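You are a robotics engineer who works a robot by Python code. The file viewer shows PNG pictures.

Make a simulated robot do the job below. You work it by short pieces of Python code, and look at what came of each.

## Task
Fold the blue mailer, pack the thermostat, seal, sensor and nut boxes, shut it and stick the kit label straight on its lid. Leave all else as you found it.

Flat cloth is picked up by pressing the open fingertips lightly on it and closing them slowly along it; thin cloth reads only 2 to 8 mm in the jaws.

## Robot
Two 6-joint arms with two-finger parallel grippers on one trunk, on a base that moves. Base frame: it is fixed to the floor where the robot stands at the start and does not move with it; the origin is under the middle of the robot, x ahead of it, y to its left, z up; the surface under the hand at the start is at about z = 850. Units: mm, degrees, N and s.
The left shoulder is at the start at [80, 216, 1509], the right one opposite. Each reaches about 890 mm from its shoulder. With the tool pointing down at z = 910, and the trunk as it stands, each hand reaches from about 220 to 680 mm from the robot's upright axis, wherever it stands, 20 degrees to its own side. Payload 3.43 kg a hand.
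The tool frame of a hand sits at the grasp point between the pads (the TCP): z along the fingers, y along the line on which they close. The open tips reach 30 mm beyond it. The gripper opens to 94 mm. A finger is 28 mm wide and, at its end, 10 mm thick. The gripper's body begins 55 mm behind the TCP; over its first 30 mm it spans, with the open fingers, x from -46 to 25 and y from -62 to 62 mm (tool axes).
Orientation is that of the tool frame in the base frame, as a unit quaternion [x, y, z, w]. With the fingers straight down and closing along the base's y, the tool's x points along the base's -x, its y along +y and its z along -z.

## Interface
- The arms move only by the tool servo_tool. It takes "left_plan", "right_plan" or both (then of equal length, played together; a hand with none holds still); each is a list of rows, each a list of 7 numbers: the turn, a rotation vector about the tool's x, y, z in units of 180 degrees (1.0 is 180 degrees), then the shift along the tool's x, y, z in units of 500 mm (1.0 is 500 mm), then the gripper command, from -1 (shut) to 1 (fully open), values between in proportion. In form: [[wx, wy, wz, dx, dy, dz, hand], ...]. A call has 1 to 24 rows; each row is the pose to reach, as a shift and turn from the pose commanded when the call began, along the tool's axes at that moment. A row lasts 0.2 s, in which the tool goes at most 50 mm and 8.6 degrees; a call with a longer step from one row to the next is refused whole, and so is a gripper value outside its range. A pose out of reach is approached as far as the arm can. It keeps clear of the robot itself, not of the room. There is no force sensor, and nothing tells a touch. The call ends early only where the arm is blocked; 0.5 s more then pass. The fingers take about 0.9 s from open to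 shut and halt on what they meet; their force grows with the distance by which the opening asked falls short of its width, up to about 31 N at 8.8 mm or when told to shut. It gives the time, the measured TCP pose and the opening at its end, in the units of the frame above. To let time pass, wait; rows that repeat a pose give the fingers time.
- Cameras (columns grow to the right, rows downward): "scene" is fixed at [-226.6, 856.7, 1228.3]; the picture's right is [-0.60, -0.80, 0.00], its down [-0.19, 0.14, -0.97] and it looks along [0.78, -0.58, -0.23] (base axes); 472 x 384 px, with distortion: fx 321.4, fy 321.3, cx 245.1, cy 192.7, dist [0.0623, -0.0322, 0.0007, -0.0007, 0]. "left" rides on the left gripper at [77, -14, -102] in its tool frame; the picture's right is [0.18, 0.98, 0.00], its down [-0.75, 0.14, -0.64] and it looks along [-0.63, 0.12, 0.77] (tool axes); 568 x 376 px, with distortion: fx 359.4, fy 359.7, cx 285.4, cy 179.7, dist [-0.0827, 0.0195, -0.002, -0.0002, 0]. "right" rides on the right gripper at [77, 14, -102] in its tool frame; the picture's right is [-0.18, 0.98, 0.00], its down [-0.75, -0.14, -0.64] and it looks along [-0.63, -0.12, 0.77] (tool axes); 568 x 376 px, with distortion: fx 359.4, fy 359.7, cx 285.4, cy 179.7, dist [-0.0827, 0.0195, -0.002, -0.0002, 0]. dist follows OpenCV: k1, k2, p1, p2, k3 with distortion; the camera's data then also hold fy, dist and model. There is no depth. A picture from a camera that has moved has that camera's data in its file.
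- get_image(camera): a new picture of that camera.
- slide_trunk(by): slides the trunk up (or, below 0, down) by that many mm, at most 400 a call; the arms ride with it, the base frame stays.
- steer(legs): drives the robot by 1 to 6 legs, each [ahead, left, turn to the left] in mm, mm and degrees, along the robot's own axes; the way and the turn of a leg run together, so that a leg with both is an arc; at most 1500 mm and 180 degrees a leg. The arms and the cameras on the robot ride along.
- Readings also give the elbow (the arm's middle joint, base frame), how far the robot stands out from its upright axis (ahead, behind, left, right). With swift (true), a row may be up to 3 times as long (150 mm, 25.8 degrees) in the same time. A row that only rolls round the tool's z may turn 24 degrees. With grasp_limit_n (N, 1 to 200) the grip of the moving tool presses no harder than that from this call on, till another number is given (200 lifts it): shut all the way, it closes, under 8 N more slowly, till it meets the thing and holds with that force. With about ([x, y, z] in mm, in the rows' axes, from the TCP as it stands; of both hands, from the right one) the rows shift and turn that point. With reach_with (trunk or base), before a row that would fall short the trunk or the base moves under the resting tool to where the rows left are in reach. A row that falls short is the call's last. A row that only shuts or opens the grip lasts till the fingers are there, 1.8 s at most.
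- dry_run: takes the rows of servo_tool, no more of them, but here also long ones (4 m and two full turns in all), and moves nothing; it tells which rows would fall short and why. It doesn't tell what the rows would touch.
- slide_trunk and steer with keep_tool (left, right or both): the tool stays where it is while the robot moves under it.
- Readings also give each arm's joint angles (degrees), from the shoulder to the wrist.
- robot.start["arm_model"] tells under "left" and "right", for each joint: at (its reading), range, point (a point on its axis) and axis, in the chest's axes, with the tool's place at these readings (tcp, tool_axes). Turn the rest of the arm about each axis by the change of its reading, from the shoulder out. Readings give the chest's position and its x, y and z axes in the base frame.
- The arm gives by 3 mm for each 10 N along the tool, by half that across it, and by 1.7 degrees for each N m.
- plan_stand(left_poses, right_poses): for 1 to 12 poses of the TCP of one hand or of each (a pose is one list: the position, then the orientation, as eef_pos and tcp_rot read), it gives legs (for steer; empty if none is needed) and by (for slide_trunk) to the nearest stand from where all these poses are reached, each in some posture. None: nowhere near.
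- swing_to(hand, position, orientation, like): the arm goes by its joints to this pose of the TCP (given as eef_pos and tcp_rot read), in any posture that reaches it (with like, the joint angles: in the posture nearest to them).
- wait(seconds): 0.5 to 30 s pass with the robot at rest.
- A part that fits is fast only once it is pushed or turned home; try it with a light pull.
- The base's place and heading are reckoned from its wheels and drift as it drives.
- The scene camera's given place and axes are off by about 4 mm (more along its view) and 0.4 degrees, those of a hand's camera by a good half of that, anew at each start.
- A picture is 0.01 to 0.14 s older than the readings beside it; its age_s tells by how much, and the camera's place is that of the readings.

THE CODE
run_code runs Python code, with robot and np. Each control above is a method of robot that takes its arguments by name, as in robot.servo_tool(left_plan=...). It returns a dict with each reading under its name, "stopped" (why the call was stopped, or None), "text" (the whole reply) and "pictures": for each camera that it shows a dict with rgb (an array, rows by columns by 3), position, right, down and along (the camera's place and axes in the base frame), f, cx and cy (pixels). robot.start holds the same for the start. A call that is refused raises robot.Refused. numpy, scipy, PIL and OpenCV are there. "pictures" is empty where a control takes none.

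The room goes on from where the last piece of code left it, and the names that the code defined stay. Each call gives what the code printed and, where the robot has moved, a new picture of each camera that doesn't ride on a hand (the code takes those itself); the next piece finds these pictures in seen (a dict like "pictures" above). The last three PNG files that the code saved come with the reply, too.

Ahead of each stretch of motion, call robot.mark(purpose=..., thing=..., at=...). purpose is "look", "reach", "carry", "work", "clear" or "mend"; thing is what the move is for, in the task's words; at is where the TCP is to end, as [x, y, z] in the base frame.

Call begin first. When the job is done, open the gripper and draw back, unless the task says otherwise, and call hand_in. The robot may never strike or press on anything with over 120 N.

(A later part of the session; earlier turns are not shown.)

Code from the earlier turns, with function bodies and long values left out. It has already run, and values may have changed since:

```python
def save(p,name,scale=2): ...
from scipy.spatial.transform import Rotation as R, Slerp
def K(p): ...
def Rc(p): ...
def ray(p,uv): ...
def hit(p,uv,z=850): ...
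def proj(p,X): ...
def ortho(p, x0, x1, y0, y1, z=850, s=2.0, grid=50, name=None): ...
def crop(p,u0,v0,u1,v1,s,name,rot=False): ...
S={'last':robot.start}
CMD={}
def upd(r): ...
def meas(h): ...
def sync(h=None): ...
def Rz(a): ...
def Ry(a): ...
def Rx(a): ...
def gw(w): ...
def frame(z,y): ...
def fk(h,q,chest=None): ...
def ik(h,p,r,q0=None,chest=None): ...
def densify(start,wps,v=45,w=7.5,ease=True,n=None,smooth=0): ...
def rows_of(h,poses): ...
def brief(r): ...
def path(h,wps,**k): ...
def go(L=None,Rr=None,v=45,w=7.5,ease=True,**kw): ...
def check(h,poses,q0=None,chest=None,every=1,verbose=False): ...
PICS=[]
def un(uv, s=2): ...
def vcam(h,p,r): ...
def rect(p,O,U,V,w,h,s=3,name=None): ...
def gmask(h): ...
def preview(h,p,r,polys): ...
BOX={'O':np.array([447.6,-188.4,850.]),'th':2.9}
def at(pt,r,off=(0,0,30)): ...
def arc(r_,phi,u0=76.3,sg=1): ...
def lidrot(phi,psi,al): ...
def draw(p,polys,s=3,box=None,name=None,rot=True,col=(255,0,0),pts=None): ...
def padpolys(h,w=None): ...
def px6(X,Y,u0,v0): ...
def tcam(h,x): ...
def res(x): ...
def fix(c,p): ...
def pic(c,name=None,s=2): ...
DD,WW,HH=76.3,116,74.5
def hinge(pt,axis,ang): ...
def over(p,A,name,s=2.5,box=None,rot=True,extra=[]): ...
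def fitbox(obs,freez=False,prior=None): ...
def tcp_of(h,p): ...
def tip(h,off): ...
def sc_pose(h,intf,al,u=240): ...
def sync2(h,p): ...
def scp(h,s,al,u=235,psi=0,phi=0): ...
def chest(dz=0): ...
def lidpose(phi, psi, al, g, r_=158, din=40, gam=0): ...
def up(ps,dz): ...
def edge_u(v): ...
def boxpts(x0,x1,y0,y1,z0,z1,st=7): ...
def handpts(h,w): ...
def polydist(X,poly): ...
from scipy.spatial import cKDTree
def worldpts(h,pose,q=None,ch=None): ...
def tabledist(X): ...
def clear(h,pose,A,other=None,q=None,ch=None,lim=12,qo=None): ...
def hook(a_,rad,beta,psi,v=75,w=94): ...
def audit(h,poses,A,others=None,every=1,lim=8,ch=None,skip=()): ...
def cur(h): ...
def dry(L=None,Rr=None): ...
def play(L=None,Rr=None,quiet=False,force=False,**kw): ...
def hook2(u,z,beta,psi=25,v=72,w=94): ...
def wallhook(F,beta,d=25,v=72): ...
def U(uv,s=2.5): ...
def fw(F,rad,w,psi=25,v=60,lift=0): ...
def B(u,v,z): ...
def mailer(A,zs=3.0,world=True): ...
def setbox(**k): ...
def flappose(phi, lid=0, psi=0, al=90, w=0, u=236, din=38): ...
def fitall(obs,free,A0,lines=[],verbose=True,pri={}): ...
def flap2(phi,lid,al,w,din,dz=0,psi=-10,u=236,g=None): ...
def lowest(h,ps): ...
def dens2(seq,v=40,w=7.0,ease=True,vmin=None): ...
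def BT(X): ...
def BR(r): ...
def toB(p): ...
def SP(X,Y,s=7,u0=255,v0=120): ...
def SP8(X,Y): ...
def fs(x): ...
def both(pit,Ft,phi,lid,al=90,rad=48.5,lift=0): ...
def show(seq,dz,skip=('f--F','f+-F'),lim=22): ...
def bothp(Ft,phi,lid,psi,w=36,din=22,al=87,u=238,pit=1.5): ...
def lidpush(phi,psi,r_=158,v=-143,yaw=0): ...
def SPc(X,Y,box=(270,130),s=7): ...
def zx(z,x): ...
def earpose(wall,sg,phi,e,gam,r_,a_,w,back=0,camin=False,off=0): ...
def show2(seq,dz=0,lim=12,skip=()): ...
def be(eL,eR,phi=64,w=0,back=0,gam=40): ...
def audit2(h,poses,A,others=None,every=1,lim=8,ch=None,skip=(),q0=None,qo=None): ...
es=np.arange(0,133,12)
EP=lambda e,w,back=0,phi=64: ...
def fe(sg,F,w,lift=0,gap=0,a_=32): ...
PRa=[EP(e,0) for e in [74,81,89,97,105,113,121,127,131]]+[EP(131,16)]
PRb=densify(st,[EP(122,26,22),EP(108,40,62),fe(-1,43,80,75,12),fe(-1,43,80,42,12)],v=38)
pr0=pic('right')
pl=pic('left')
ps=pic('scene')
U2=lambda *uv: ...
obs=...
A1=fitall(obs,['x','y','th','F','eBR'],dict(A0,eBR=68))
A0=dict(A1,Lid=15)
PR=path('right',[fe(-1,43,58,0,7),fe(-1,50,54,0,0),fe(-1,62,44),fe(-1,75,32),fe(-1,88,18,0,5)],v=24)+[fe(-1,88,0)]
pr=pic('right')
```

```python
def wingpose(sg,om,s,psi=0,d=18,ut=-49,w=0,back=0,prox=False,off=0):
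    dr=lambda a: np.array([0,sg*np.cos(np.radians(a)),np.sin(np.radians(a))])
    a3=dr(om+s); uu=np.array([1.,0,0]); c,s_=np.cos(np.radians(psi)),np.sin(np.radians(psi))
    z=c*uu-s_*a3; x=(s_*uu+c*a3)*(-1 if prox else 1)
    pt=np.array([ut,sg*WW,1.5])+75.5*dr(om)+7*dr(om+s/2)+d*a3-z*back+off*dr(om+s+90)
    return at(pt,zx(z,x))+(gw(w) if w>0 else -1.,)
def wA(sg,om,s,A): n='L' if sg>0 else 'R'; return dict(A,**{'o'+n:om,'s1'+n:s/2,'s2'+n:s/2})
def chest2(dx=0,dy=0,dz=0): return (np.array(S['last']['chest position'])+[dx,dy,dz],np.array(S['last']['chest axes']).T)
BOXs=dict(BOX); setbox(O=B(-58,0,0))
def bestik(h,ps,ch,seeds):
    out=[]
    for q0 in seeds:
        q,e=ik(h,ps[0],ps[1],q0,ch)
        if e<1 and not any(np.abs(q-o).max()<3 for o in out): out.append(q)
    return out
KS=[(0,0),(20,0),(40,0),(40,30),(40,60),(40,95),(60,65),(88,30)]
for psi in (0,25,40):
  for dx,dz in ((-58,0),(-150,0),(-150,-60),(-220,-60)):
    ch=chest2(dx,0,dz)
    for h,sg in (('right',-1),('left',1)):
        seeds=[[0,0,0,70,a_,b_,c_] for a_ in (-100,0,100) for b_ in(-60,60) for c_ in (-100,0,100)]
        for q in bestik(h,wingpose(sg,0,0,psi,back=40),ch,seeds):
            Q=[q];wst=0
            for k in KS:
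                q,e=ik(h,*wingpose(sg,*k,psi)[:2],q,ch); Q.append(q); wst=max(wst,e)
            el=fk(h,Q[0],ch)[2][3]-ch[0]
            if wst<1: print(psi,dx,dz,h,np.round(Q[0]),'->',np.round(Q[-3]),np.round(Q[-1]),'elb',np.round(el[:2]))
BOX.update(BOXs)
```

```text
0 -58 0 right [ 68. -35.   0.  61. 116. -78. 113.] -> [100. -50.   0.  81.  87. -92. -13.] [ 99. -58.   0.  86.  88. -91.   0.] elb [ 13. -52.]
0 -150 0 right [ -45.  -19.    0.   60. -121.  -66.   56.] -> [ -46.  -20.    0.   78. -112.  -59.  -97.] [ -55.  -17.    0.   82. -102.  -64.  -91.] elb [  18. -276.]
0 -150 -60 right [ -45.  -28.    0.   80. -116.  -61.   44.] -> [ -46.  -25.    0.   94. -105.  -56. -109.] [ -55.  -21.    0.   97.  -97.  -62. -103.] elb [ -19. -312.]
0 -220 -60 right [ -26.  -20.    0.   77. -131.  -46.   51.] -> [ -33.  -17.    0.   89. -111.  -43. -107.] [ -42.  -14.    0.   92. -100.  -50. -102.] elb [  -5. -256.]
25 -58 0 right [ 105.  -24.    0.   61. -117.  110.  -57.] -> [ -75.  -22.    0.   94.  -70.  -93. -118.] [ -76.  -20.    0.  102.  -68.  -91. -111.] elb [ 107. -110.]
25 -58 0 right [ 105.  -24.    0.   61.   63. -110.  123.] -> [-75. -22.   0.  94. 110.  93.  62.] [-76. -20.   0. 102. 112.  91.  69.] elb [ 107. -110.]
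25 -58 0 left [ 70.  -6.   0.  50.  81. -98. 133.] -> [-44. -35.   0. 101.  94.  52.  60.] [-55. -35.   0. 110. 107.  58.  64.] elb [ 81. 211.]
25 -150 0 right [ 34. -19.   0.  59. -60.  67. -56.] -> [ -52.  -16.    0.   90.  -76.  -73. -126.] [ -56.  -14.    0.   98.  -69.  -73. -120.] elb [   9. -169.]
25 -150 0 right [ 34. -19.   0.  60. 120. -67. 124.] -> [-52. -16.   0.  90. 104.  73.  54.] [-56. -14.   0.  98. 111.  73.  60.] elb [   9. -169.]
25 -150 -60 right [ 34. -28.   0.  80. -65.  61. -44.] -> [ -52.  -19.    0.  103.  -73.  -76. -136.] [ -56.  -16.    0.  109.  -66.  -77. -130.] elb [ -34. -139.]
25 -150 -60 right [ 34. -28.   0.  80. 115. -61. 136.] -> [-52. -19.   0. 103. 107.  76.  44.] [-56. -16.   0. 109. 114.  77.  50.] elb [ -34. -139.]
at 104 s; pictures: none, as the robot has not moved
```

```python
setbox(O=B(-58,0,0))
for psi in (15,30,45):
  for dx,dz in ((-150,-40),(-200,-40),(-260,-40)):
    ch=chest2(dx,0,dz)
    for h,sg in (('right',-1),('left',1)):
      for prox in (False,True):
        seeds=[[0,0,0,70,a_,-60,c_] for a_ in (-110,110) for c_ in (-100,0,100)]
        # start from the raised end of the path (natural posture) and run it backward
        for q in bestik(h,wingpose(sg,*KS[-1],psi,prox=prox),ch,seeds):
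            if q[5]>0: continue
            Q=[q];wst=0
            for k in KS[::-1][1:]+[None]:
                ps_=wingpose(sg,*k,psi,prox=prox) if k else wingpose(sg,0,0,psi,back=40,prox=prox)
                q,e=ik(h,ps_[0],ps_[1],q,ch); Q.append(q); wst=max(wst,e)
            el=fk(h,Q[-1],ch)[2][3]-ch[0]
            print(psi,dx,h[0],'prox' if prox else 'dist',np.round(Q[-1]),'->',np.round(Q[2]),np.round(Q[0]),'elb',np.round(el[:2]),'ERR %.0f'%wst if wst>1 else '')
BOX.update(BOXs)
```

```text
15 -150 r dist [ -16.  -29.    0.   76. -164.  -44.   78.] -> [ -52.  -21.    0.   96.  -85.  -67. -124.] [ -57.  -18.    0.  102.  -78.  -70. -117.] elb [ -59. -253.] ERR 19
15 -150 r prox [  5. -28.   0.  75. -19.  45. 104.] -> [-52. -21.   0.  96. -85. -67.  56.] [-57. -18.   0. 102. -78. -70.  63.] elb [ -61. -203.] ERR 48
15 -150 l dist [ 45. -13.   0.  66. -76.  72. -39.] -> [ -14.  -28.    0.  100. -109.  -19. -112.] [ -27.  -28.    0.  108.  -81.  -27. -122.] elb [ 51. 184.] 
15 -150 l prox [ 45. -13.   0.  66. -76.  72. 141.] -> [ -14.  -28.    0.  100. -109.  -19.   67.] [-27. -28.   0. 108. -81. -27.  58.] elb [ 51. 184.] 
15 -200 r dist [ -13.  -23.    0.   74. -164.  -39.   78.] -> [ -42.  -16.    0.   92.  -86.  -58. -126.] [ -48.  -13.    0.   98.  -78.  -61. -120.] elb [ -27. -240.] ERR 24
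15 -200 r prox [  3. -22.   0.  73. -17.  41. 103.] -> [-42. -16.   0.  92. -86. -58.  54.] [-48. -13.   0.  98. -78. -61.  60.] elb [ -26. -211.] ERR 43
15 -200 l dist [ 36.  -7.   0.  61. -70.  65. -40.] -> [ -11.  -20.    0.   96. -105.  -15. -118.] [ -21.  -22.    0.  104.  -73.  -22. -132.] elb [ 75. 210.] 
15 -200 l prox [ 36.  -7.   0.  61. -70.  65. 139.] -> [ -11.  -20.    0.   96. -105.  -15.   62.] [-21. -22.   0. 104. -73. -22.  48.] elb [ 76. 210.] 
15 -260 r dist [ -11.  -15.    0.   70. -164.  -35.   77.] -> [ -34.   -9.    0.   86.  -87.  -50. -128.] [ -39.   -6.    0.   91.  -77.  -53. -123.] elb [  18. -227.] ERR 28
15 -260 r prox [  2. -14.   0.  68. -16.  38. 103.] -> [-34.  -9.   0.  86. -87. -50.  52.] [-39.  -6.   0.  91. -77. -53.  57.] elb [  23. -214.] ERR 39
15 -260 l dist [ 29.   1.   0.  52. -64.  59. -44.] -> [  -8.  -12.    0.   89. -100.  -12. -124.] [ -16.  -13.    0.   97.  -64.  -18. -142.] elb [122. 237.] 
15 -260 l prox [ 29.   1.   0.  52. -64.  59. 136.] -> [  -8.  -12.    0.   89. -100.  -12.   56.] [-16. -13.   0.  97. -64. -18.  38.] elb [122. 237.] 
30 -150 r dist [  20.  -32.    0.  103.   76.  -37. -172.] -> [ -52.  -16.    0.  100.  -70.  -79. -137.] [ -55.  -14.    0.  107.  -63.  -79. -131.] elb [ -72. -160.] ERR 99
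30 -150 r prox [ 41. -23.   0.  73. 107. -71. -43.] -> [-52. -16.   0. 100. -70. -79.  43.] [-55. -14.   0. 107. -63. -79.  49.] elb [  -1. -146.] 
30 -150 l dist [  44.  -12.    0.   88.   75.  -76. -172.] -> [ -25.  -25.    0.  106.  -68.  -41. -150.] [ -32.  -25.    0.  115.  -53.  -47. -149.] elb [ 54. 188.] ERR 101
30 -150 l prox [ 50.  -2.   0.  56.  92. -87. -36.] -> [-25. -25.   0. 106. -68. -41.  30.] [-32. -25.   0. 115. -53. -47.  31.] elb [ 98. 233.] 
30 -200 r dist [  18.  -26.    0.   98.   77.  -36. -172.] -> [ -44.  -11.    0.   95.  -70.  -72. -140.] [ -47.   -9.    0.  103.  -61.  -73. -135.] elb [ -39. -178.] ERR 89
30 -200 r prox [ 29. -17.   0.  70. 115. -61. -44.] -> [-44. -11.   0.  95. -70. -72.  40.] [-47.  -9.   0. 103. -61. -73.  45.] elb [  14. -181.] 
30 -200 l dist [  38.   -7.    0.   83.   76.  -69. -172.] -> [ -20.  -18.    0.  101.  -64.  -37. -156.] [ -26.  -18.    0.  111.  -47.  -44. -157.] elb [ 74. 209.] ERR 96
30 -200 l prox [ 42.   4.   0.  48.  97. -81. -38.] -> [-20. -18.   0. 101. -64. -37.  24.] [-26. -18.   0. 111. -47. -44.  23.] elb [130. 257.] 
30 -260 r dist [  14.  -18.    0.   91.   78.  -33. -172.] -> [ -37.   -4.    0.   88.  -70.  -65. -143.] [ -40.   -2.    0.   96.  -59.  -67. -139.] elb [   5. -197.] ERR 82
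30 -260 r prox [ 21. -10.   0.  64. 121. -54. -46.] -> [-37.  -4.   0.  88. -70. -65.  37.] [-40.  -2.   0.  96. -59. -67.  41.] elb [  55. -207.] 
30 -260 l dist [  32.   -1.    0.   77.   76.  -62. -172.] -> [ -16.   -9.    0.   94.  -60.  -34. -162.] [ -21.   -9.    0.  103.  -41.  -41. -164.] elb [109. 231.] ERR 93
30 -260 l prox [ 35.  15.   0.  33. 102. -77. -44.] -> [-16.  -9.   0.  94. -60. -34.  18.] [-21.  -9.   0. 103. -41. -41.  16.] elb [189. 290.] 
45 -150 r dist [  39.  -22.    0.   96.   74.  -73. -172.] -> [ -49.   -9.    0.  100.  -60.  -92. -145.] [ -51.   -8.    0.  109.  -51.  -92. -141.] elb [   1. -153.] ERR 105
45 -150 r prox [ 48. -14.   0.  67.  92. -87. -37.] -> [-49.  -9.   0. 100. -60. -92.  35.] [-51.  -7.   0. 109. -51. -92.  39.] elb [  46. -180.] 
45 -150 l dist [  45.   -3.    0.   80.   74.  -90. -172.] -> [ -30.  -19.    0.  108.  -56.  -63. -161.] [ -33.  -18.    0.  118.  -41.  -69. -161.] elb [ 93. 226.] ERR 109
45 -150 l prox [ 49.  12.   0.  37.  83. -98. -41.] -> [-30. -19.   0. 108. -56. -63.  19.] [-33. -18.   0. 118. -41. -69.  19.] elb [158. 299.] 
45 -200 r dist [  32.  -17.    0.   92.   75.  -66. -172.] -> [ -43.   -4.    0.   95.  -60.  -86. -148.] [ -44.   -2.    0.  104.  -49.  -87. -145.] elb [  18. -179.] ERR 97
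45 -200 r prox [ 38.  -8.   0.  62.  98. -79. -37.] -> [-43.  -4.   0.  95. -60. -86.  32.] [-44.  -2.   0. 104. -49. -87.  35.] elb [  66. -207.] 
45 -200 l dist [  40.    1.    0.   75.   75.  -83. -172.] -> [ -25.  -12.    0.  103.  -54.  -60. -166.] [ -28.  -11.    0.  113.  -38.  -66. -166.] elb [116. 243.] ERR 107
45 -200 l prox [ 43.  26.   0.  12.  86. -93. -51.] -> [-25. -12.   0. 103. -54. -60.  14.] [-28. -11.   0. 113. -38. -66.  14.] elb [226. 346.] ERR 2
45 -260 r dist [  25.  -10.    0.   86.   76.  -59. -172.] -> [ -37.    4.    0.   86.  -59.  -80. -151.] [ -38.    5.    0.   96.  -48.  -81. -148.] elb [  52. -204.] ERR 91
45 -260 r prox [ 30.  -0.   0.  54. 103. -73. -38.] -> [-37.   4.   0.  86. -59. -80.  29.] [-38.   5.   0.  96. -48. -81.  32.] elb [ 109. -235.] 
45 -260 l dist [  34.    7.    0.   69.   74.  -76. -172.] -> [ -21.   -3.    0.   94.  -52.  -56. -169.] [ -23.   -3.    0.  104.  -35.  -63. -171.] elb [150. 260.] ERR 108
45 -260 l prox [ 37.  30.   0.  12.  90. -85. -48.] -> [-21.  -3.   0.  94. -52. -56.  11.] [-23.  -3.   0. 104. -35. -63.   9.] elb [251. 341.] ERR 21
at 104 s; pictures: none, as the robot has not moved
```

```python
print('edge',[np.round(toB(x),1) for x in hit(pr,U2((652,500),(718,748)),850)],[np.round(toB(x),1) for x in hit(pl,U2((975,480),(1120,735)),850)])
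CARD=np.array([[493,540,850],[581,124,850],[704,151,1080],[612,565,1080.]])
OBST={'card':CARD}
def clear(h,pose,A,other=None,q=None,ch=None,lim=12,qo=None):
    d=worldpts(h,pose,q,ch); M={k:v for k,v in mailer(A,zs=1.5).items() if not k.startswith('slot')}; out=[]
    if other is not None: T=cKDTree(np.vstack(list(worldpts('left' if h=='right' else 'right',other,qo,ch).values())))
    for n,X in d.items():
        for k,poly in M.items():
            m=polydist(X,poly).min()
            if m<lim: out.append('%s-%s %.0f'%(n,k,m))
        for k,poly in OBST.items():
            m=polydist(X,poly).min()
            if m<30: out.append('%s-%s %.0f'%(n,k.upper(),m))
        m=tabledist(X).min()
        if m<lim: out.append('%s-table %.0f'%(n,m))
        if other is not None:
            m=T.query(X)[0].min()
            if m<30: out.append('%s-OTHER %.0f'%(n,m))
    return out
D=BR(R.identity()).apply([-63,0,0])
l0=cur('left'); r0=cur('right')
PL,PR=dens2([((l0[0]+D*.1+[0,0,2],l0[1],1.),(r0[0]+D*.1,r0[1],-1.)),((l0[0]+D*.9+[0,0,2],l0[1],1.),(r0[0]+D*.9,r0[1],-1.)),((l0[0]+D+[0,0,2],l0[1],1.),(r0[0]+D,r0[1],-1.))],v=18)
dry(PL,PR); print(len(PL))
BOXs=dict(BOX); setbox(O=B(-63,0,0))
EL=lambda e,w,back=0,phi=64: earpose('B',1,phi,e,40,30,28,w,back)
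A0=dict(A0,F=88)
p_=PL[-1]
PL2=densify(p_,[(p_[0]+BR(R.identity()).apply([0,14,45]),p_[1],1.),(EL(0,60,70)[0]+BR(R.identity()).apply([-8,8,6]),EL(0,60)[1],gw(60)),EL(0,50,62)],v=35)
audit2('left',PL2,A0,PR[-1])
audit2('left',[EL(0,50,62),EL(0,30,30)]+[EL(e,0) for e in es],[A0,A0]+[dict(A0,eBL=e) for e in es],PR[-1],skip=('f+-eB','f--eB'),q0=[10,20,0,60,45,-95,-90],qo=ik('right',*PR[-1][:2])[0])
BOX.update(BOXs)
```

```text
edge [array([-106.1, -172.8,    0. ]), array([-104. , -102.3,    0. ])] [array([-102.6,  163.8,    0. ]), array([-100.4,  249.9,    0. ])]
dry: every row is in reach 
5
   l 3 [ 46. 238.  84.] IK 6 []
   l 4 [ 68. 234.  87.] IK 12 []
   l 5 [ 89. 230.  90.] IK 14 []
   l 6 [110. 226.  91.] IK 8 ['wrist-CARD 27']
   l 7 [115. 213.  82.]  ['body-CARD 28', 'wrist-CARD 22']
left 8 rows, ik 14.2 min [  19.   -5.    0.   47.   22. -115. -116.] max [  25.   28.    0.  102.   39. -104. -100.] step 16.0 end [  19.   28.    0.   47.   39. -114. -100.]
   l 0 [115. 213.  82.]  ['body-CARD 28', 'wrist-CARD 22']
   l 1 [106. 188.  63.]  ['wrist-CARD 28']
   l 12 [58. 89. 65.]  ['wrist-OTHER 20', 'arm-OTHER 30']
   l 13 [64. 80. 62.]  ['body-Lid 1', 'wrist-OTHER 15', 'arm-OTHER 4']
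left 14 rows, ik 0.0 min [ -38.  -17.    0.   47.  -34. -114. -100.] max [ 19.  28.   0. 112.  42. -71.  64.] step 21.0 end [-38.  -1.   0.  93. -34. -96.  64.]
at 104 s; pictures: scene
```

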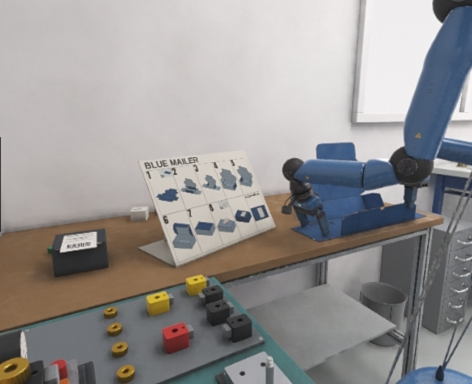

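```python
D=BR(R.identity()).apply([-61,0,0]); setbox(O=B(-61,0,0))
PL,PR=dens2([((l0[0]+D*.1+[0,0,2],l0[1],1.),(r0[0]+D*.1,r0[1],-1.)),((l0[0]+D*.9+[0,0,2],l0[1],1.),(r0[0]+D*.9,r0[1],-1.)),((l0[0]+D+[0,0,2],l0[1],1.),(r0[0]+D,r0[1],-1.))],v=18)
qo=ik('right',*PR[-1][:2])[0]
for gam in (40,45):
    EL=lambda e,w,back=0,phi=64: earpose('B',1,phi,e,gam,28,29,w,back)
    es2=[0,0,0,30,60,90,110,118,124,130]
    audit2('left',[EL(0,44,56),EL(0,30,30)]+[EL(e,0) for e in es2[2:]],[dict(A0,eBL=e) for e in es2],PR[-1],skip=('f+-eB','f--eB'),q0=[10,20,0,60,45,-95,-90],qo=qo)
    p_=PL[-1]; bb=BR(R.identity())
    PL2=densify(p_,[(p_[0]+bb.apply([6,4,14]),p_[1],.7),(EL(0,50,58)[0]+bb.apply([-22,14,-14]),EL(0,60)[1],gw(50)),EL(0,44,56)],v=35)
    audit2('left',PL2,A0,PR[-1])
BOX.update(BOXs)
```

```text
l 0 [113. 209.  76.]  ['body-CARD 28', 'wrist-CARD 21']
   l 1 [105. 189.  61.]  ['wrist-CARD 26']
   l 7 [56. 90. 64.]  ['wrist-OTHER 22']
   l 8 [58. 85. 63.]  ['body-Lid 7', 'wrist-OTHER 12', 'arm-OTHER 17']
   l 9 [61. 81. 61.]  ['body-Lid 1', 'wrist-OTHER 12', 'arm-OTHER 7']
left 10 rows, ik 0.0 min [ -38.  -17.    0.   46.  -33. -113. -100.] max [ 18.  28.   0. 112.  40. -71.  62.] step 49.0 end [-38.  -2.   0.  94. -33. -94.  62.]
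   l 6 [101. 218.  70.]  ['wrist-CARD 25']
   l 7 [113. 209.  76.]  ['body-CARD 28', 'wrist-CARD 21']
left 8 rows, ik 0.0 min [  18.   -4.    0.   46.   22. -114. -116.] max [  23.   28.    0.   96.   39. -103. -100.] step 12.0 end [  18.   28.    0.   46.   39. -113. -100.]
   l 0 [115. 204.  81.]  ['wrist-CARD 27']
   l 8 [60. 86. 64.]  ['body-Lid 0', 'arm-OTHER 29']
   l 9 [63. 82. 63.]  ['body-Lid 0', 'arm-OTHER 21']
left 10 rows, ik 0.0 min [ -35.  -14.    0.   51.  -29. -114.  -98.] max [ 16.  26.   0. 110.  37. -78.  60.] step 45.0 end [-35.  -1.   0.  95. -29. -97.  60.]
   l 4 [ 82. 222.  66.]  ['f+-eBL 8']
   l 6 [115. 204.  81.]  ['wrist-CARD 27']
left 7 rows, ik 0.7 min [  16.   -4.    0.   52.   22. -115. -116.] max [  23.   26.    0.   96.   36. -103.  -98.] step 11.0 end [  16.   26.    0.   52.   36. -114.  -98.]
at 104 s; pictures: none, as the robot has not moved
```

```python
rp=[p for c,p in PICS if c=='right']
draw(ps,[CARD],3,(120,130,320,280),'s.png',False)
pp_=rp[-5]; draw(pp_,[CARD],4,(220,130,380,260),'r.png')
print(np.round(pp_['position']))
```

```text
[ 492. -476.  909.]
at 104 s; pictures: s.png, r.png
```

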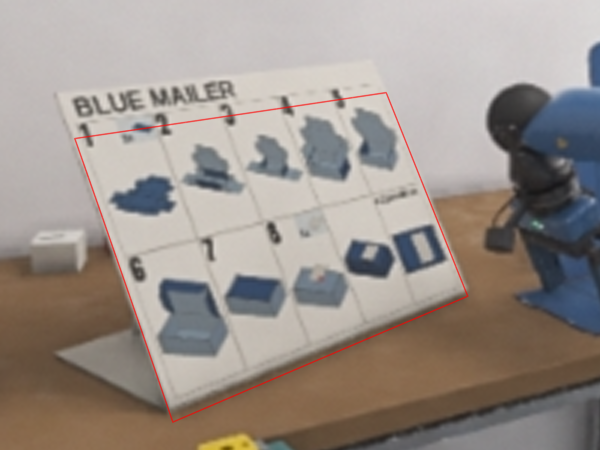

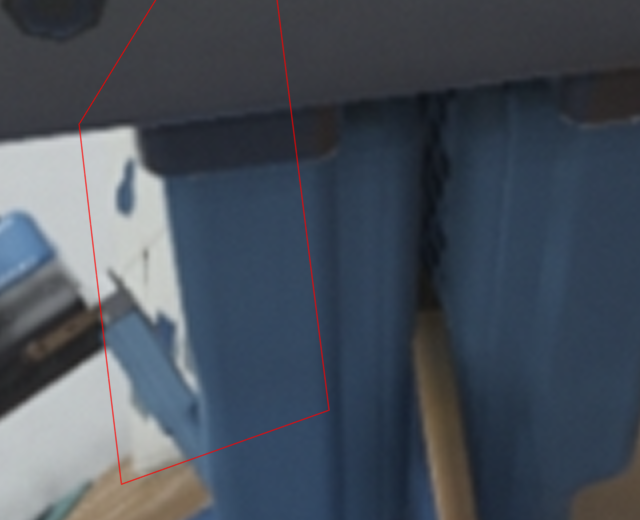

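```python
pp_=rp[-6]; draw(pp_,[CARD],5,(220,110,380,250),'r.png')
print(np.round(pp_['position']))
```

```text
[ 504. -536.  948.]
at 104 s; pictures: r.png
```

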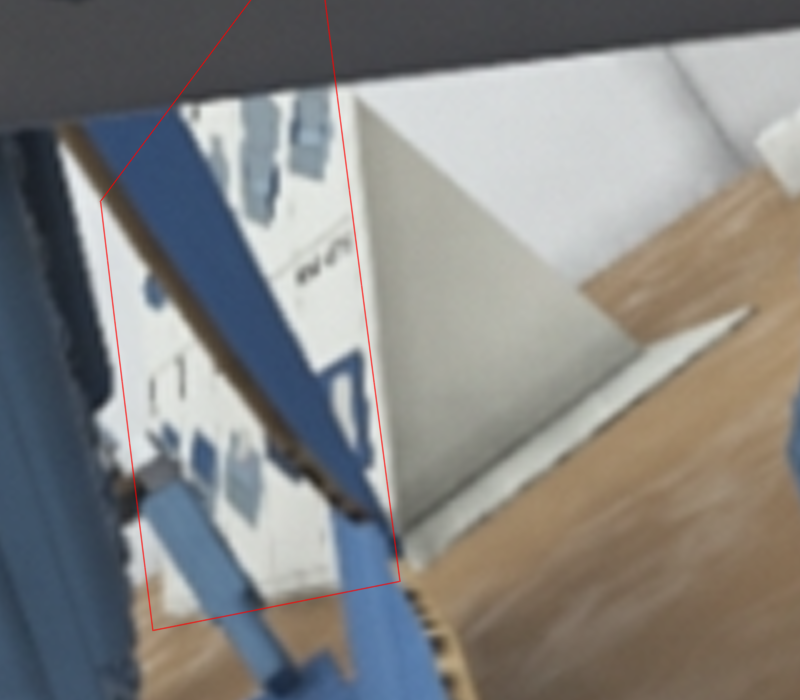

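```python
CARD=np.array([[497,541,850],[585,125,850],[733,157,1126],[641,571,1126.]]); OBST['card']=CARD
robot.mark(purpose='carry',thing='blue mailer: draw it to the bench edge so its wings overhang',at=list(map(float,PR[-1][0])))
play(PL,PR)
setbox(O=B(-61,0,0))
EL=lambda e,w,back=0,phi=64: earpose('B',1,phi,e,45,28,29,w,back)
p_=cur('left')
PL2=densify(p_,[(p_[0]+bb.apply([6,6,13]),p_[1],.7),(EL(0,50,58)[0]+bb.apply([-22,20,-18]),EL(0,60)[1],gw(50)),EL(0,44,54)],v=35)
audit2('left',PL2,A0,cur('right'))
pl=pic('left'); pr=pic('right'); over(pl,A0,'l.png',2); over(pr,A0,'r.png',2)
```

```text
dry: every row is in reach 
t=105.4 stop=None
 l [410.3  63.  886.4] w=93.3 err=[2.4 0.7 3.3] 0.2deg q=[  23.   -5.    0.   95.   22. -102. -116.]
 r [ 279.1 -304.   934.2] w=1.8 err=[-1.7 -1.8  2.2] 0.5deg q=[-33. -26.   0. 124.  -0. -98. 130.]
left 7 rows, ik 0.0 min [  16.   -4.    0.   51.   22. -115. -116.] max [  24.   26.    0.   96.   36. -103.  -98.] step 13.0 end [  16.   26.    0.   52.   36. -114.  -98.]
at 105 s; pictures: scene, l.png, r.png
```

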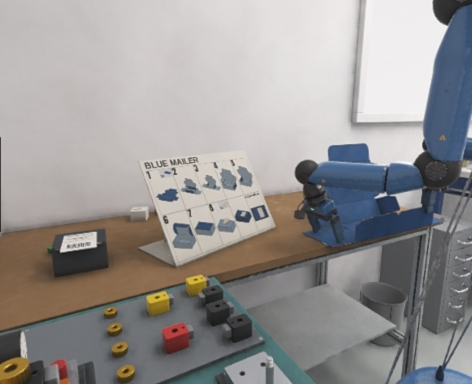

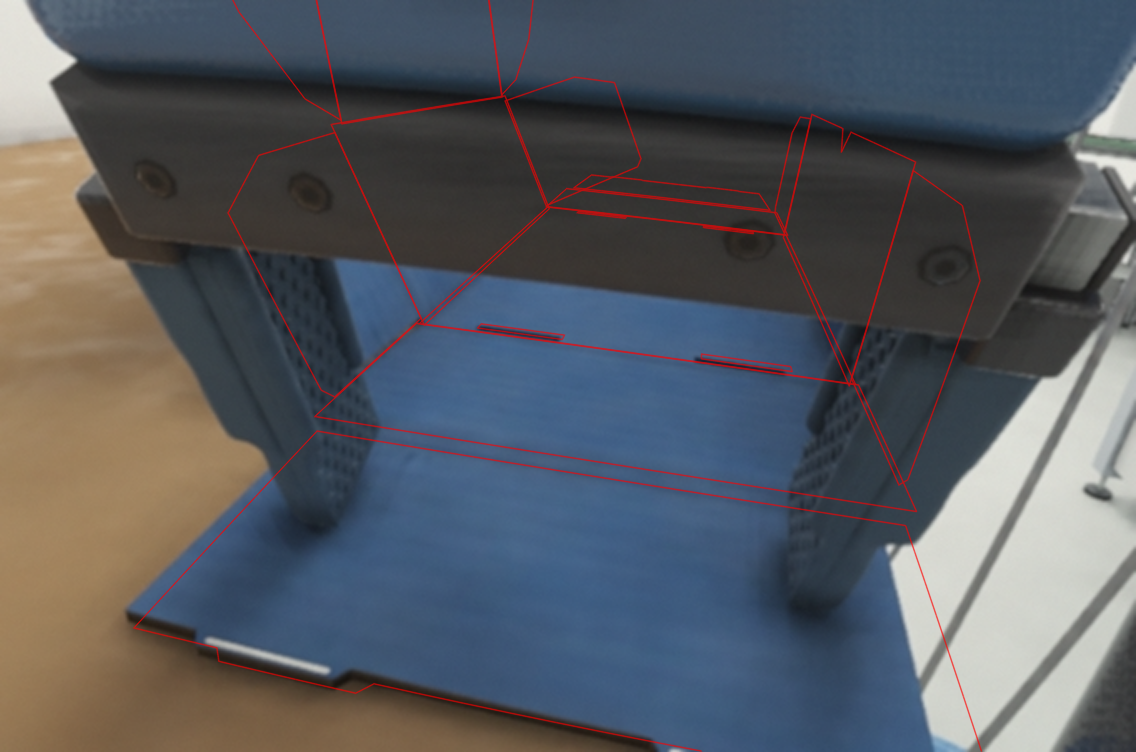

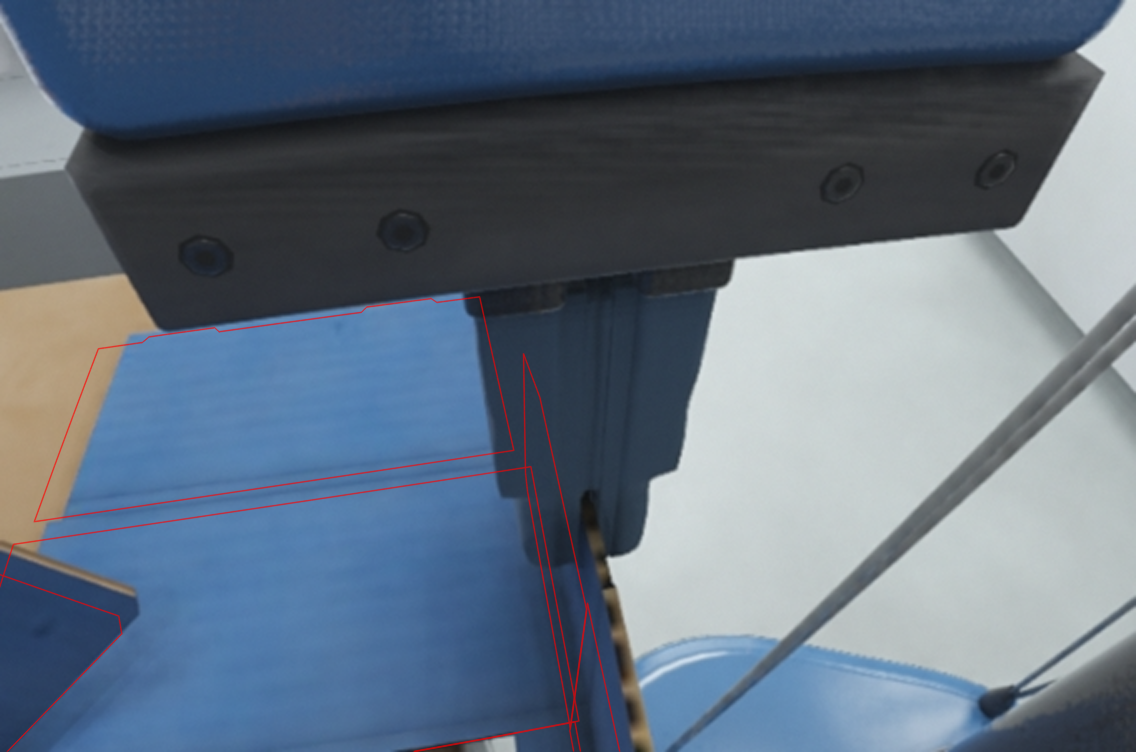

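```python
obs=[(pr,U2(130,335),'iR',2),(pr,U2(137,595),'eBR',2),(pl,U2(127,611),'iL',2),(pl,U2(476,328),'',(55.5,110,3)),(pl,U2(560,339),'',(24.5,110,3)),(pl,U2(695,359),'',(-24.5,110,3)),(pl,U2(785,371),'',(-55.5,110,3)),(pr,U2(513,735),'',(-55.5,-112.5,3))]
A0=fitall(obs,['x','y','th','eBR'],A0)
PL2=densify(p_,[(p_[0]+bb.apply([6,6,13]),p_[1],.7),(EL(0,50,58)[0]+bb.apply([-22,20,-18]),EL(0,60)[1],gw(50)),EL(0,44,54)],v=35)
audit2('left',PL2,A0,cur('right'))
robot.mark(purpose='reach',thing='blue mailer: back left ear',at=list(map(float,EL(0,0)[0])))
play(PL2)
pl=pic('left'); pr=pic('right'); over(pl,A0,'l.png',2.5,extra=padpolys('left')); over(pr,A0,'r.png',2)
```

```text
{'x': 375.2, 'y': -168.3, 'th': -8.6, 'eBR': 60.3} res [ 3.4 -1.6 -2.9  0.4  1.3  1.8 -1.8  3.  -1.   2.6 -1.8  2.5 -1.6  1.8  1.6 -6. ]
   l 5 [104. 214.  72.]  ['wrist-CARD 29']
   l 6 [115. 203.  80.]  ['wrist-CARD 28']
left 7 rows, ik 0.0 min [  15.   -4.    0.   50.   22. -115. -116.] max [  24.   27.    0.   96.   35. -103.  -98.] step 13.0 end [  15.   27.    0.   50.   35. -114.  -98.]
dry: every row is in reach 
t=107.2 stop=None
 l [515.5  15.4 933. ] w=43.8 err=[-3.2  0.2  2.9] 0.2deg q=[  15.   26.    0.   52.   36. -115.  -97.]
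 r [ 279.9 -304.6  934. ] w=1.8 err=[-0.9 -2.4  2. ] 0.5deg q=[-33. -26.   0. 124.  -0. -98. 130.]
at 107 s; pictures: scene, l.png, r.png
```

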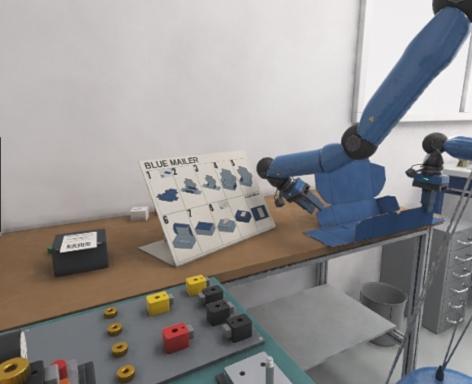

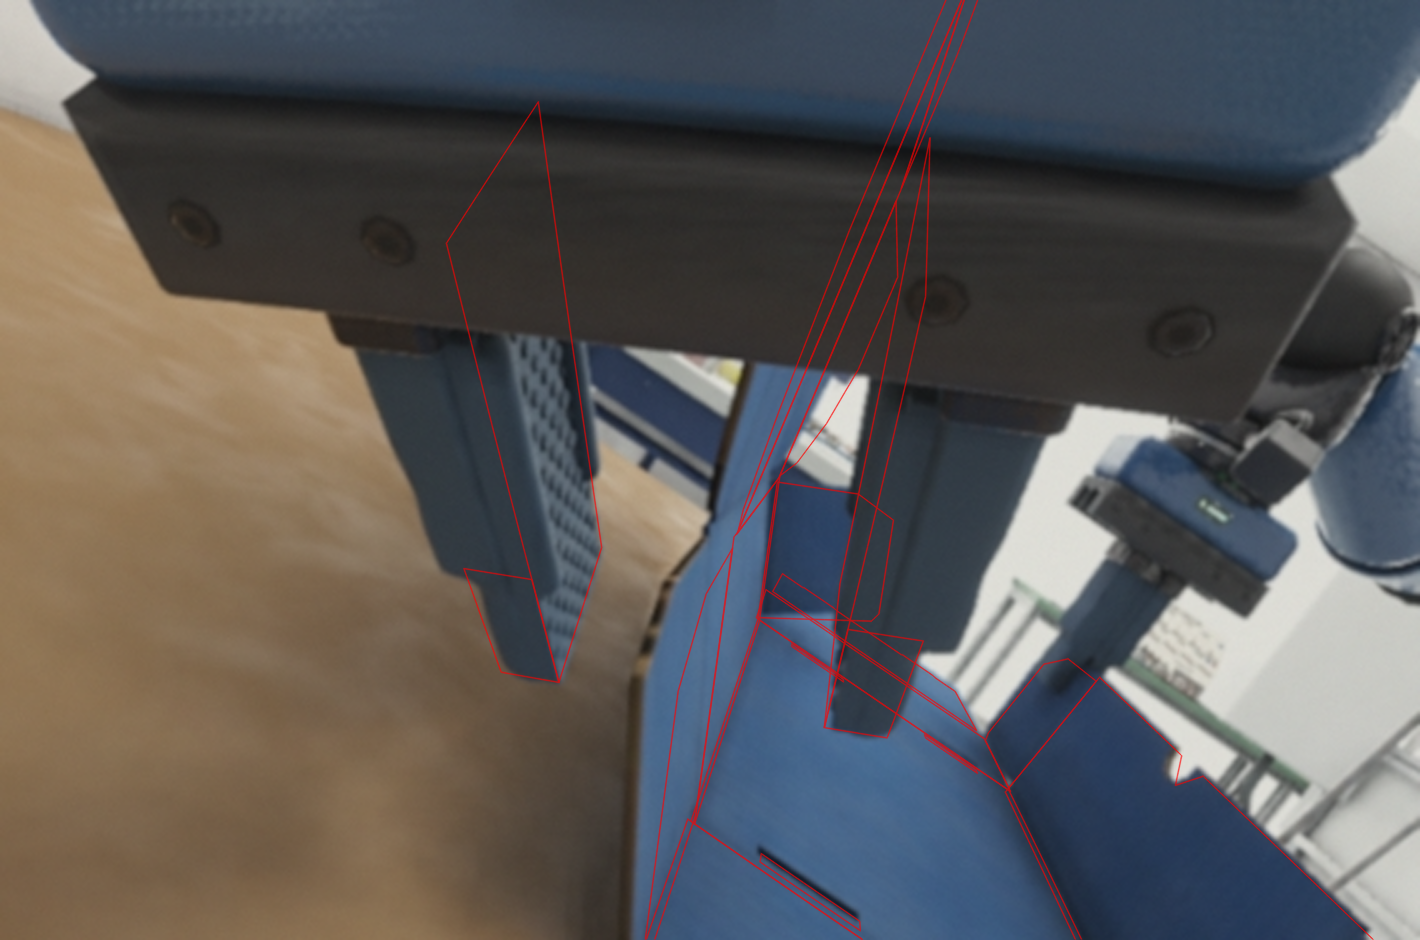

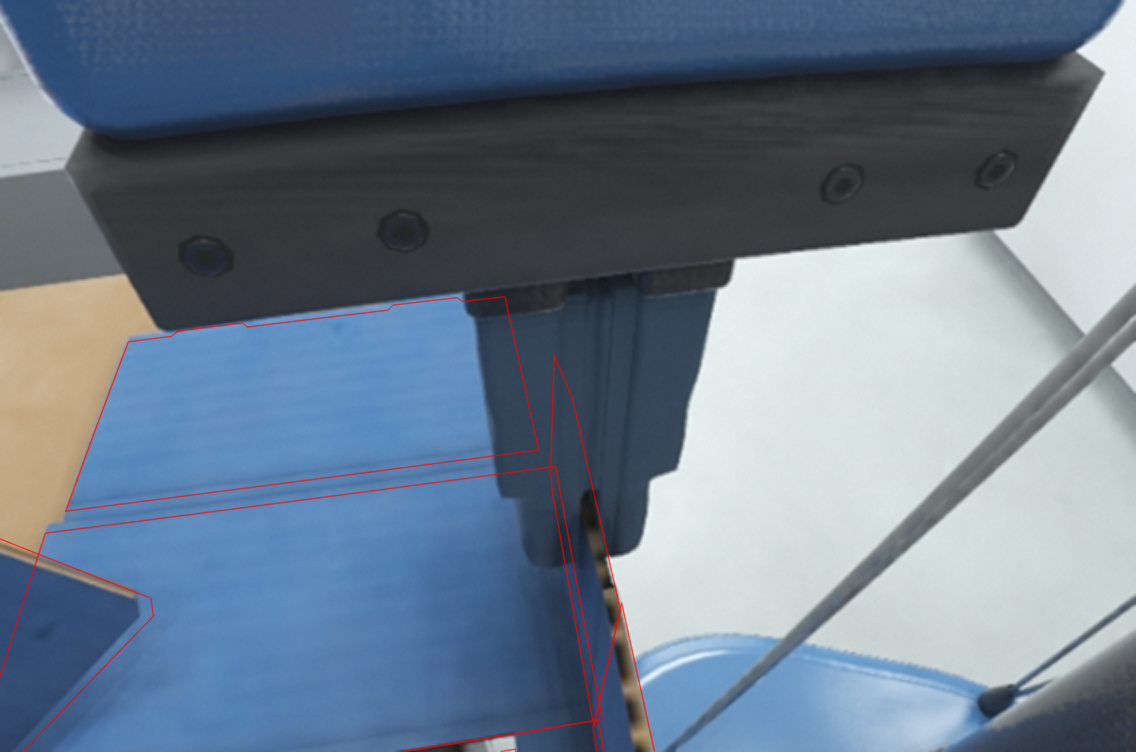

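```python
obs=[(pl,U((710,535)),'eBL',5),(pl,U((676,578)),'eBL',4),(pl,U((645,672)),'eBL',3),(pl,U((760,850)),'',(55.5,110,3)),(pl,U((858,917)),'',(24.5,110,3)),(pl,U((1183,784)),'F',4),(pl,U((1010,790)),'base',0),(pr,U2(130,335),'iR',2),(pl,U((762,618)),'base',1)]
A0=fitall(obs,['x','y','th','Bk','F'],A0)
sync2('left',pl)
PHI=A0['Bk']
EL=lambda e,w,back=0: earpose('B',1,PHI,e,45,29,29,w,back)
PL=path('left',[EL(0,30,30),EL(0,24,0)],v=26)+[EL(0,0)]
audit2('left',PL,A0,lim=5)
over(pl,A0,'l.png',2.5,extra=padpolys('left'))
```

```text
{'x': 375.3, 'y': -170.9, 'th': -9.0, 'Bk': 59.8, 'F': 84.5} res [ 0.9 -1.9  0.5 -1.3 -0.9 -1.   1.3  0.7  1.3  0.3  1.2 -1.7  0.7  0.6 -1.8  0.1  1.4  0.2]
reading vs picture [ 0.5 -1.  -0.1] [ 0.  -0.1  0.2]
   l 0 [110. 199.  76.]  ['wrist-CARD 27']
   l 1 [112. 185.  63.]  ['wrist-CARD 16']
   l 2 [105. 172.  51.]  ['wrist-CARD 22']
   l 3 [102. 165.  45.]  ['wrist-CARD 25']
   l 4 [102. 165.  45.]  ['f+-eBL 0', 'f--eBL 0', 'wrist-CARD 25']
left 5 rows, ik 0.0 min [  10.   27.    0.   41.   35. -114.  -97.] max [  14.   30.    0.   49.   36. -108.  -97.] step 8.0 end [  10.   27.    0.   42.   36. -108.  -97.]
at 107 s; pictures: l.png
```

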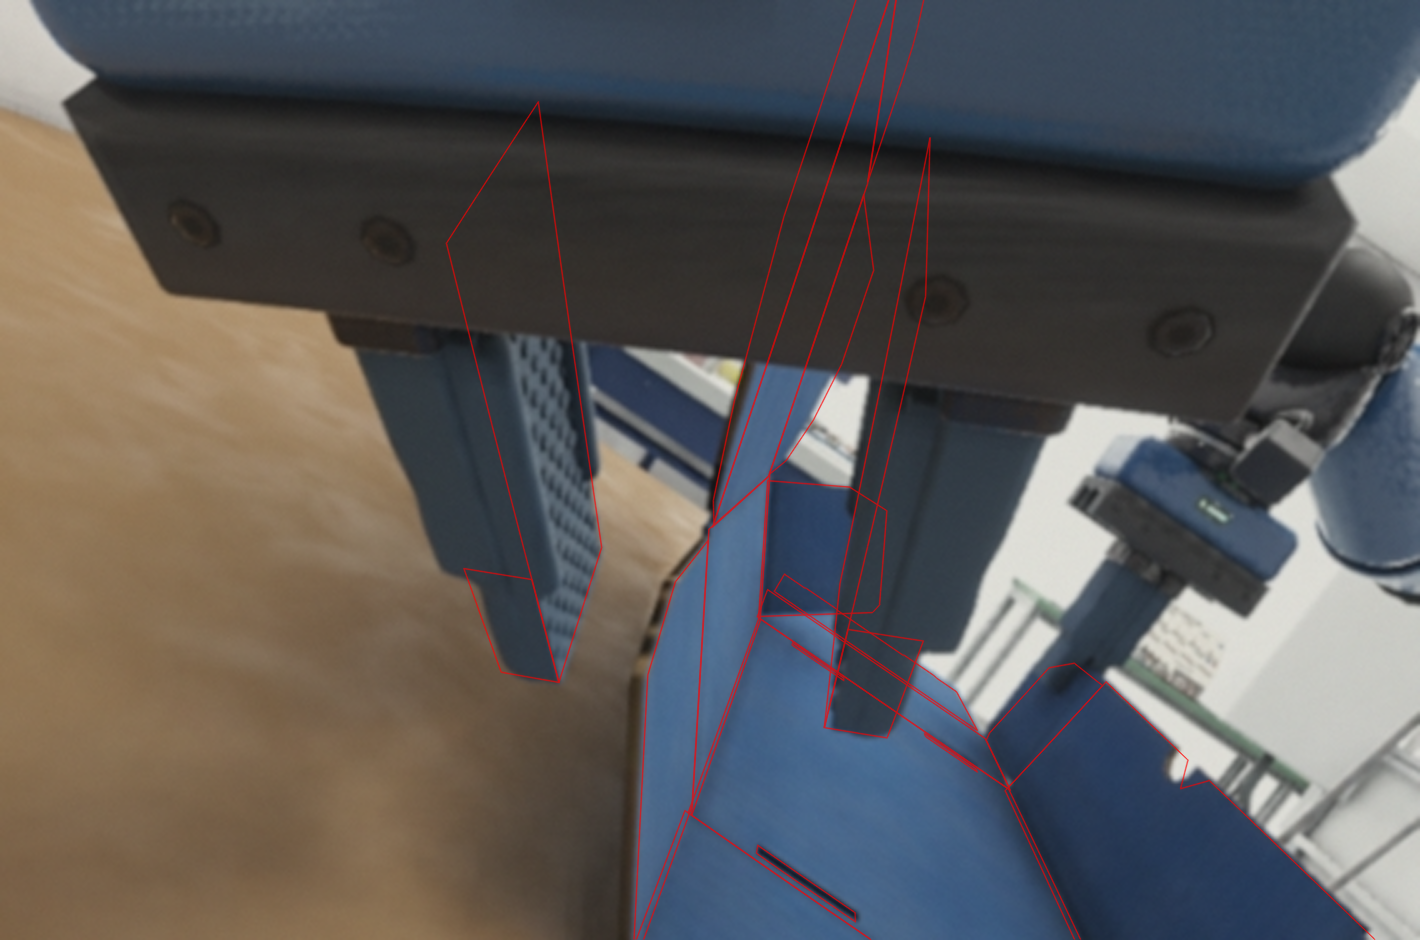

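```python
PHI=65
PL=path('left',[EL(0,34,30),EL(0,30,0)],v=26)+[EL(0,0)]
audit2('left',PL,A0,lim=5)
play(PL)
pl=pic('left'); A0['Bk']=65; over(pl,A0,'l.png',2,extra=padpolys('left')); print(tip('left',(0,0,30)),toB(CMD['left'][0]+CMD['left'][1].apply([0,0,30])))
E_=[3,9,16,24,32,40,48,56,64,72,80,88,96,104,112,119,125,129]
PLa=[EL(e,0) for e in E_]+[EL(129,16)]
audit2('left',PLa,[dict(A0,eBL=e) for e in E_],cur('right'),skip=('f+-eB','f--eB'),qo=S['last']['right_joint angles'],lim=5)
dry(PLa)
```

```text
l 4 [ 98. 165.  47.]  ['f+-eBL 0', 'f--eBL 2']
left 5 rows, ik 0.0 min [  11.   23.    0.   51.   36. -114.  -98.] max [  14.   25.    0.   52.   37. -109.  -98.] step 2.0 end [  11.   23.    0.   51.   37. -109.  -98.]
dry: every row is in reach 
t=109.1 stop=None
 l [500.1 -23.9 894.6] w=6.7 err=[ 2.7 -0.4 -2.4] 0.3deg q=[  11.   24.    0.   49.   37. -108.  -99.]
 r [ 279.9 -304.1  934. ] w=1.8 err=[-0.9 -1.9  2. ] 0.5deg q=[-33. -26.   0. 124.  -0. -98. 130.]
[ 91.2 143.4  25.5] [ 88.6 143.5  27.8]
   l 15 [58. 90. 66.]  ['wrist-OTHER 30']
   l 16 [60. 86. 64.]  ['body-Lid 1', 'wrist-OTHER 24', 'arm-OTHER 23']
   l 17 [62. 83. 64.]  ['body-Lid 0', 'wrist-OTHER 23', 'arm-OTHER 17']
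   l 18 [62. 83. 64.]  ['f--Bk 4', 'body-Lid 0', 'wrist-OTHER 23', 'arm-OTHER 17']
left 19 rows, ik 0.0 min [ -36.  -14.    0.   56.  -29. -108.  -95.] max [ 12.  20.   0. 111.  38. -77.  58.] step 13.0 end [-36.  -2.   0.  96. -29. -95.  58.]
dry: every row is in reach
at 109 s; pictures: scene, l.png
```

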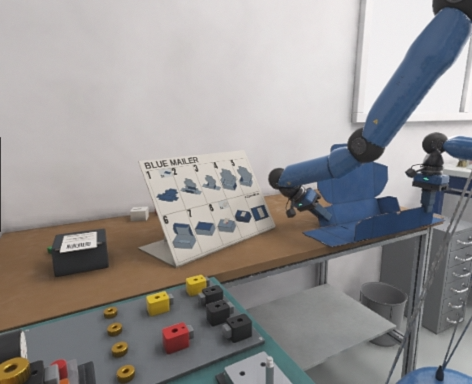

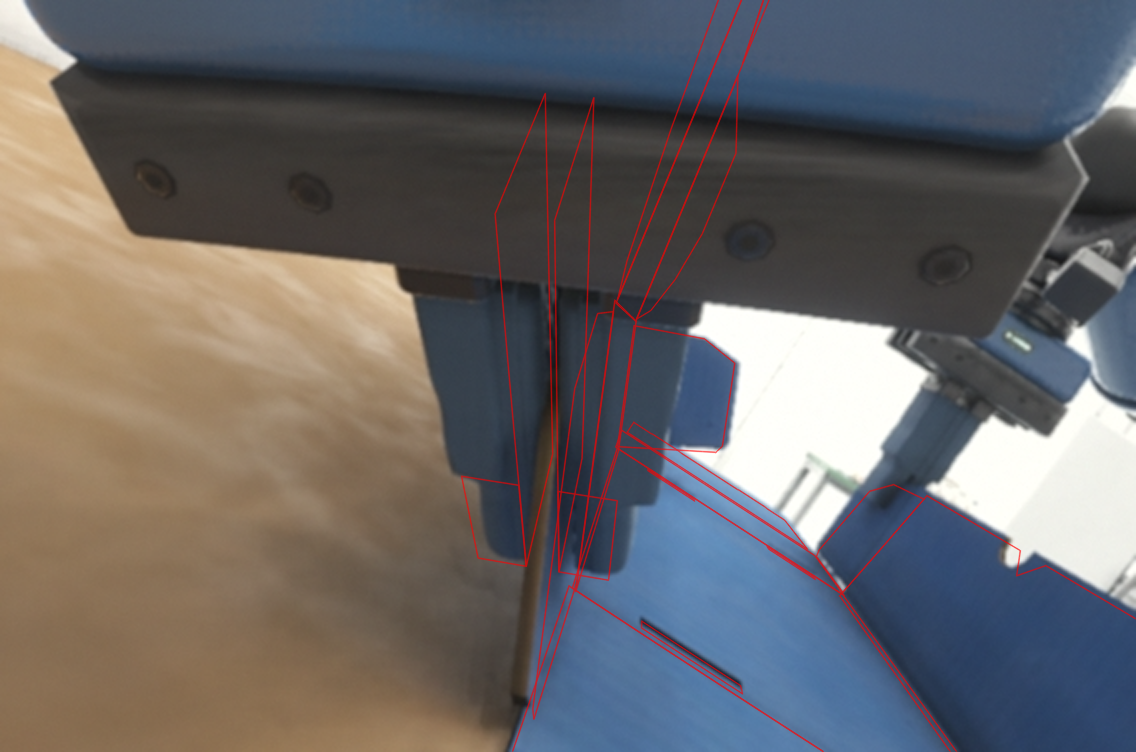

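```python
robot.mark(purpose='work',thing='blue mailer: fold back left ear in',at=list(map(float,PLa[-1][0])))
play(PLa,quiet=True)
pl0=pic('left'); over(pl0,dict(A0,eBL=125),'l0.png',1.5)
def fe2(sg,e,w,back=0,F=88,a_=32): return earpose('F',sg,F,e,90,51,a_,w,back,camin=True)
PLb=path('left',[EL(120,26,22),EL(104,34,62),fe2(1,0,36,52)],v=38)
A0['eBL']=61
audit2('left',PLb,A0,cur('right'),qo=S['last']['right_joint angles'])
robot.mark(purpose='reach',thing='blue mailer: front left ear',at=list(map(float,fe2(1,0,0)[0])))
play(PLb)
pl=pic('left'); pr=pic('right'); over(pl,A0,'l.png',2,extra=padpolys('left')); over(pr,A0,'r.png',2)
```

```text
dry: every row is in reach 
   l 0 [58. 82. 72.]  ['body-Lid 1', 'wrist-OTHER 24', 'cam-OTHER 29', 'arm-OTHER 22']
   l 1 [51. 83. 89.]  ['cam-OTHER 18']
left 16 rows, ik 0.0 min [ -36.  -25.    0.   99.  -28. -106.   31.] max [-10.  -4.   0. 133.  -0. -92.  92.] step 9.0 end [ -10.  -25.    0.  133.   -0. -106.   92.]
dry: every row is in reach 
t=117.2 stop=None
 l [322.6 -13.6 981.8] w=35.8 err=[ 4.3 -0.1 -2.6] 0.4deg q=[ -10.  -24.    0.  132.    0. -105.   92.]
 r [ 279.8 -304.3  934. ] w=1.8 err=[-1.  -2.1  2. ] 0.4deg q=[-33. -26.   0. 124.  -0. -98. 129.]
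at 117 s; pictures: scene, l0.png, l.png, r.png
```

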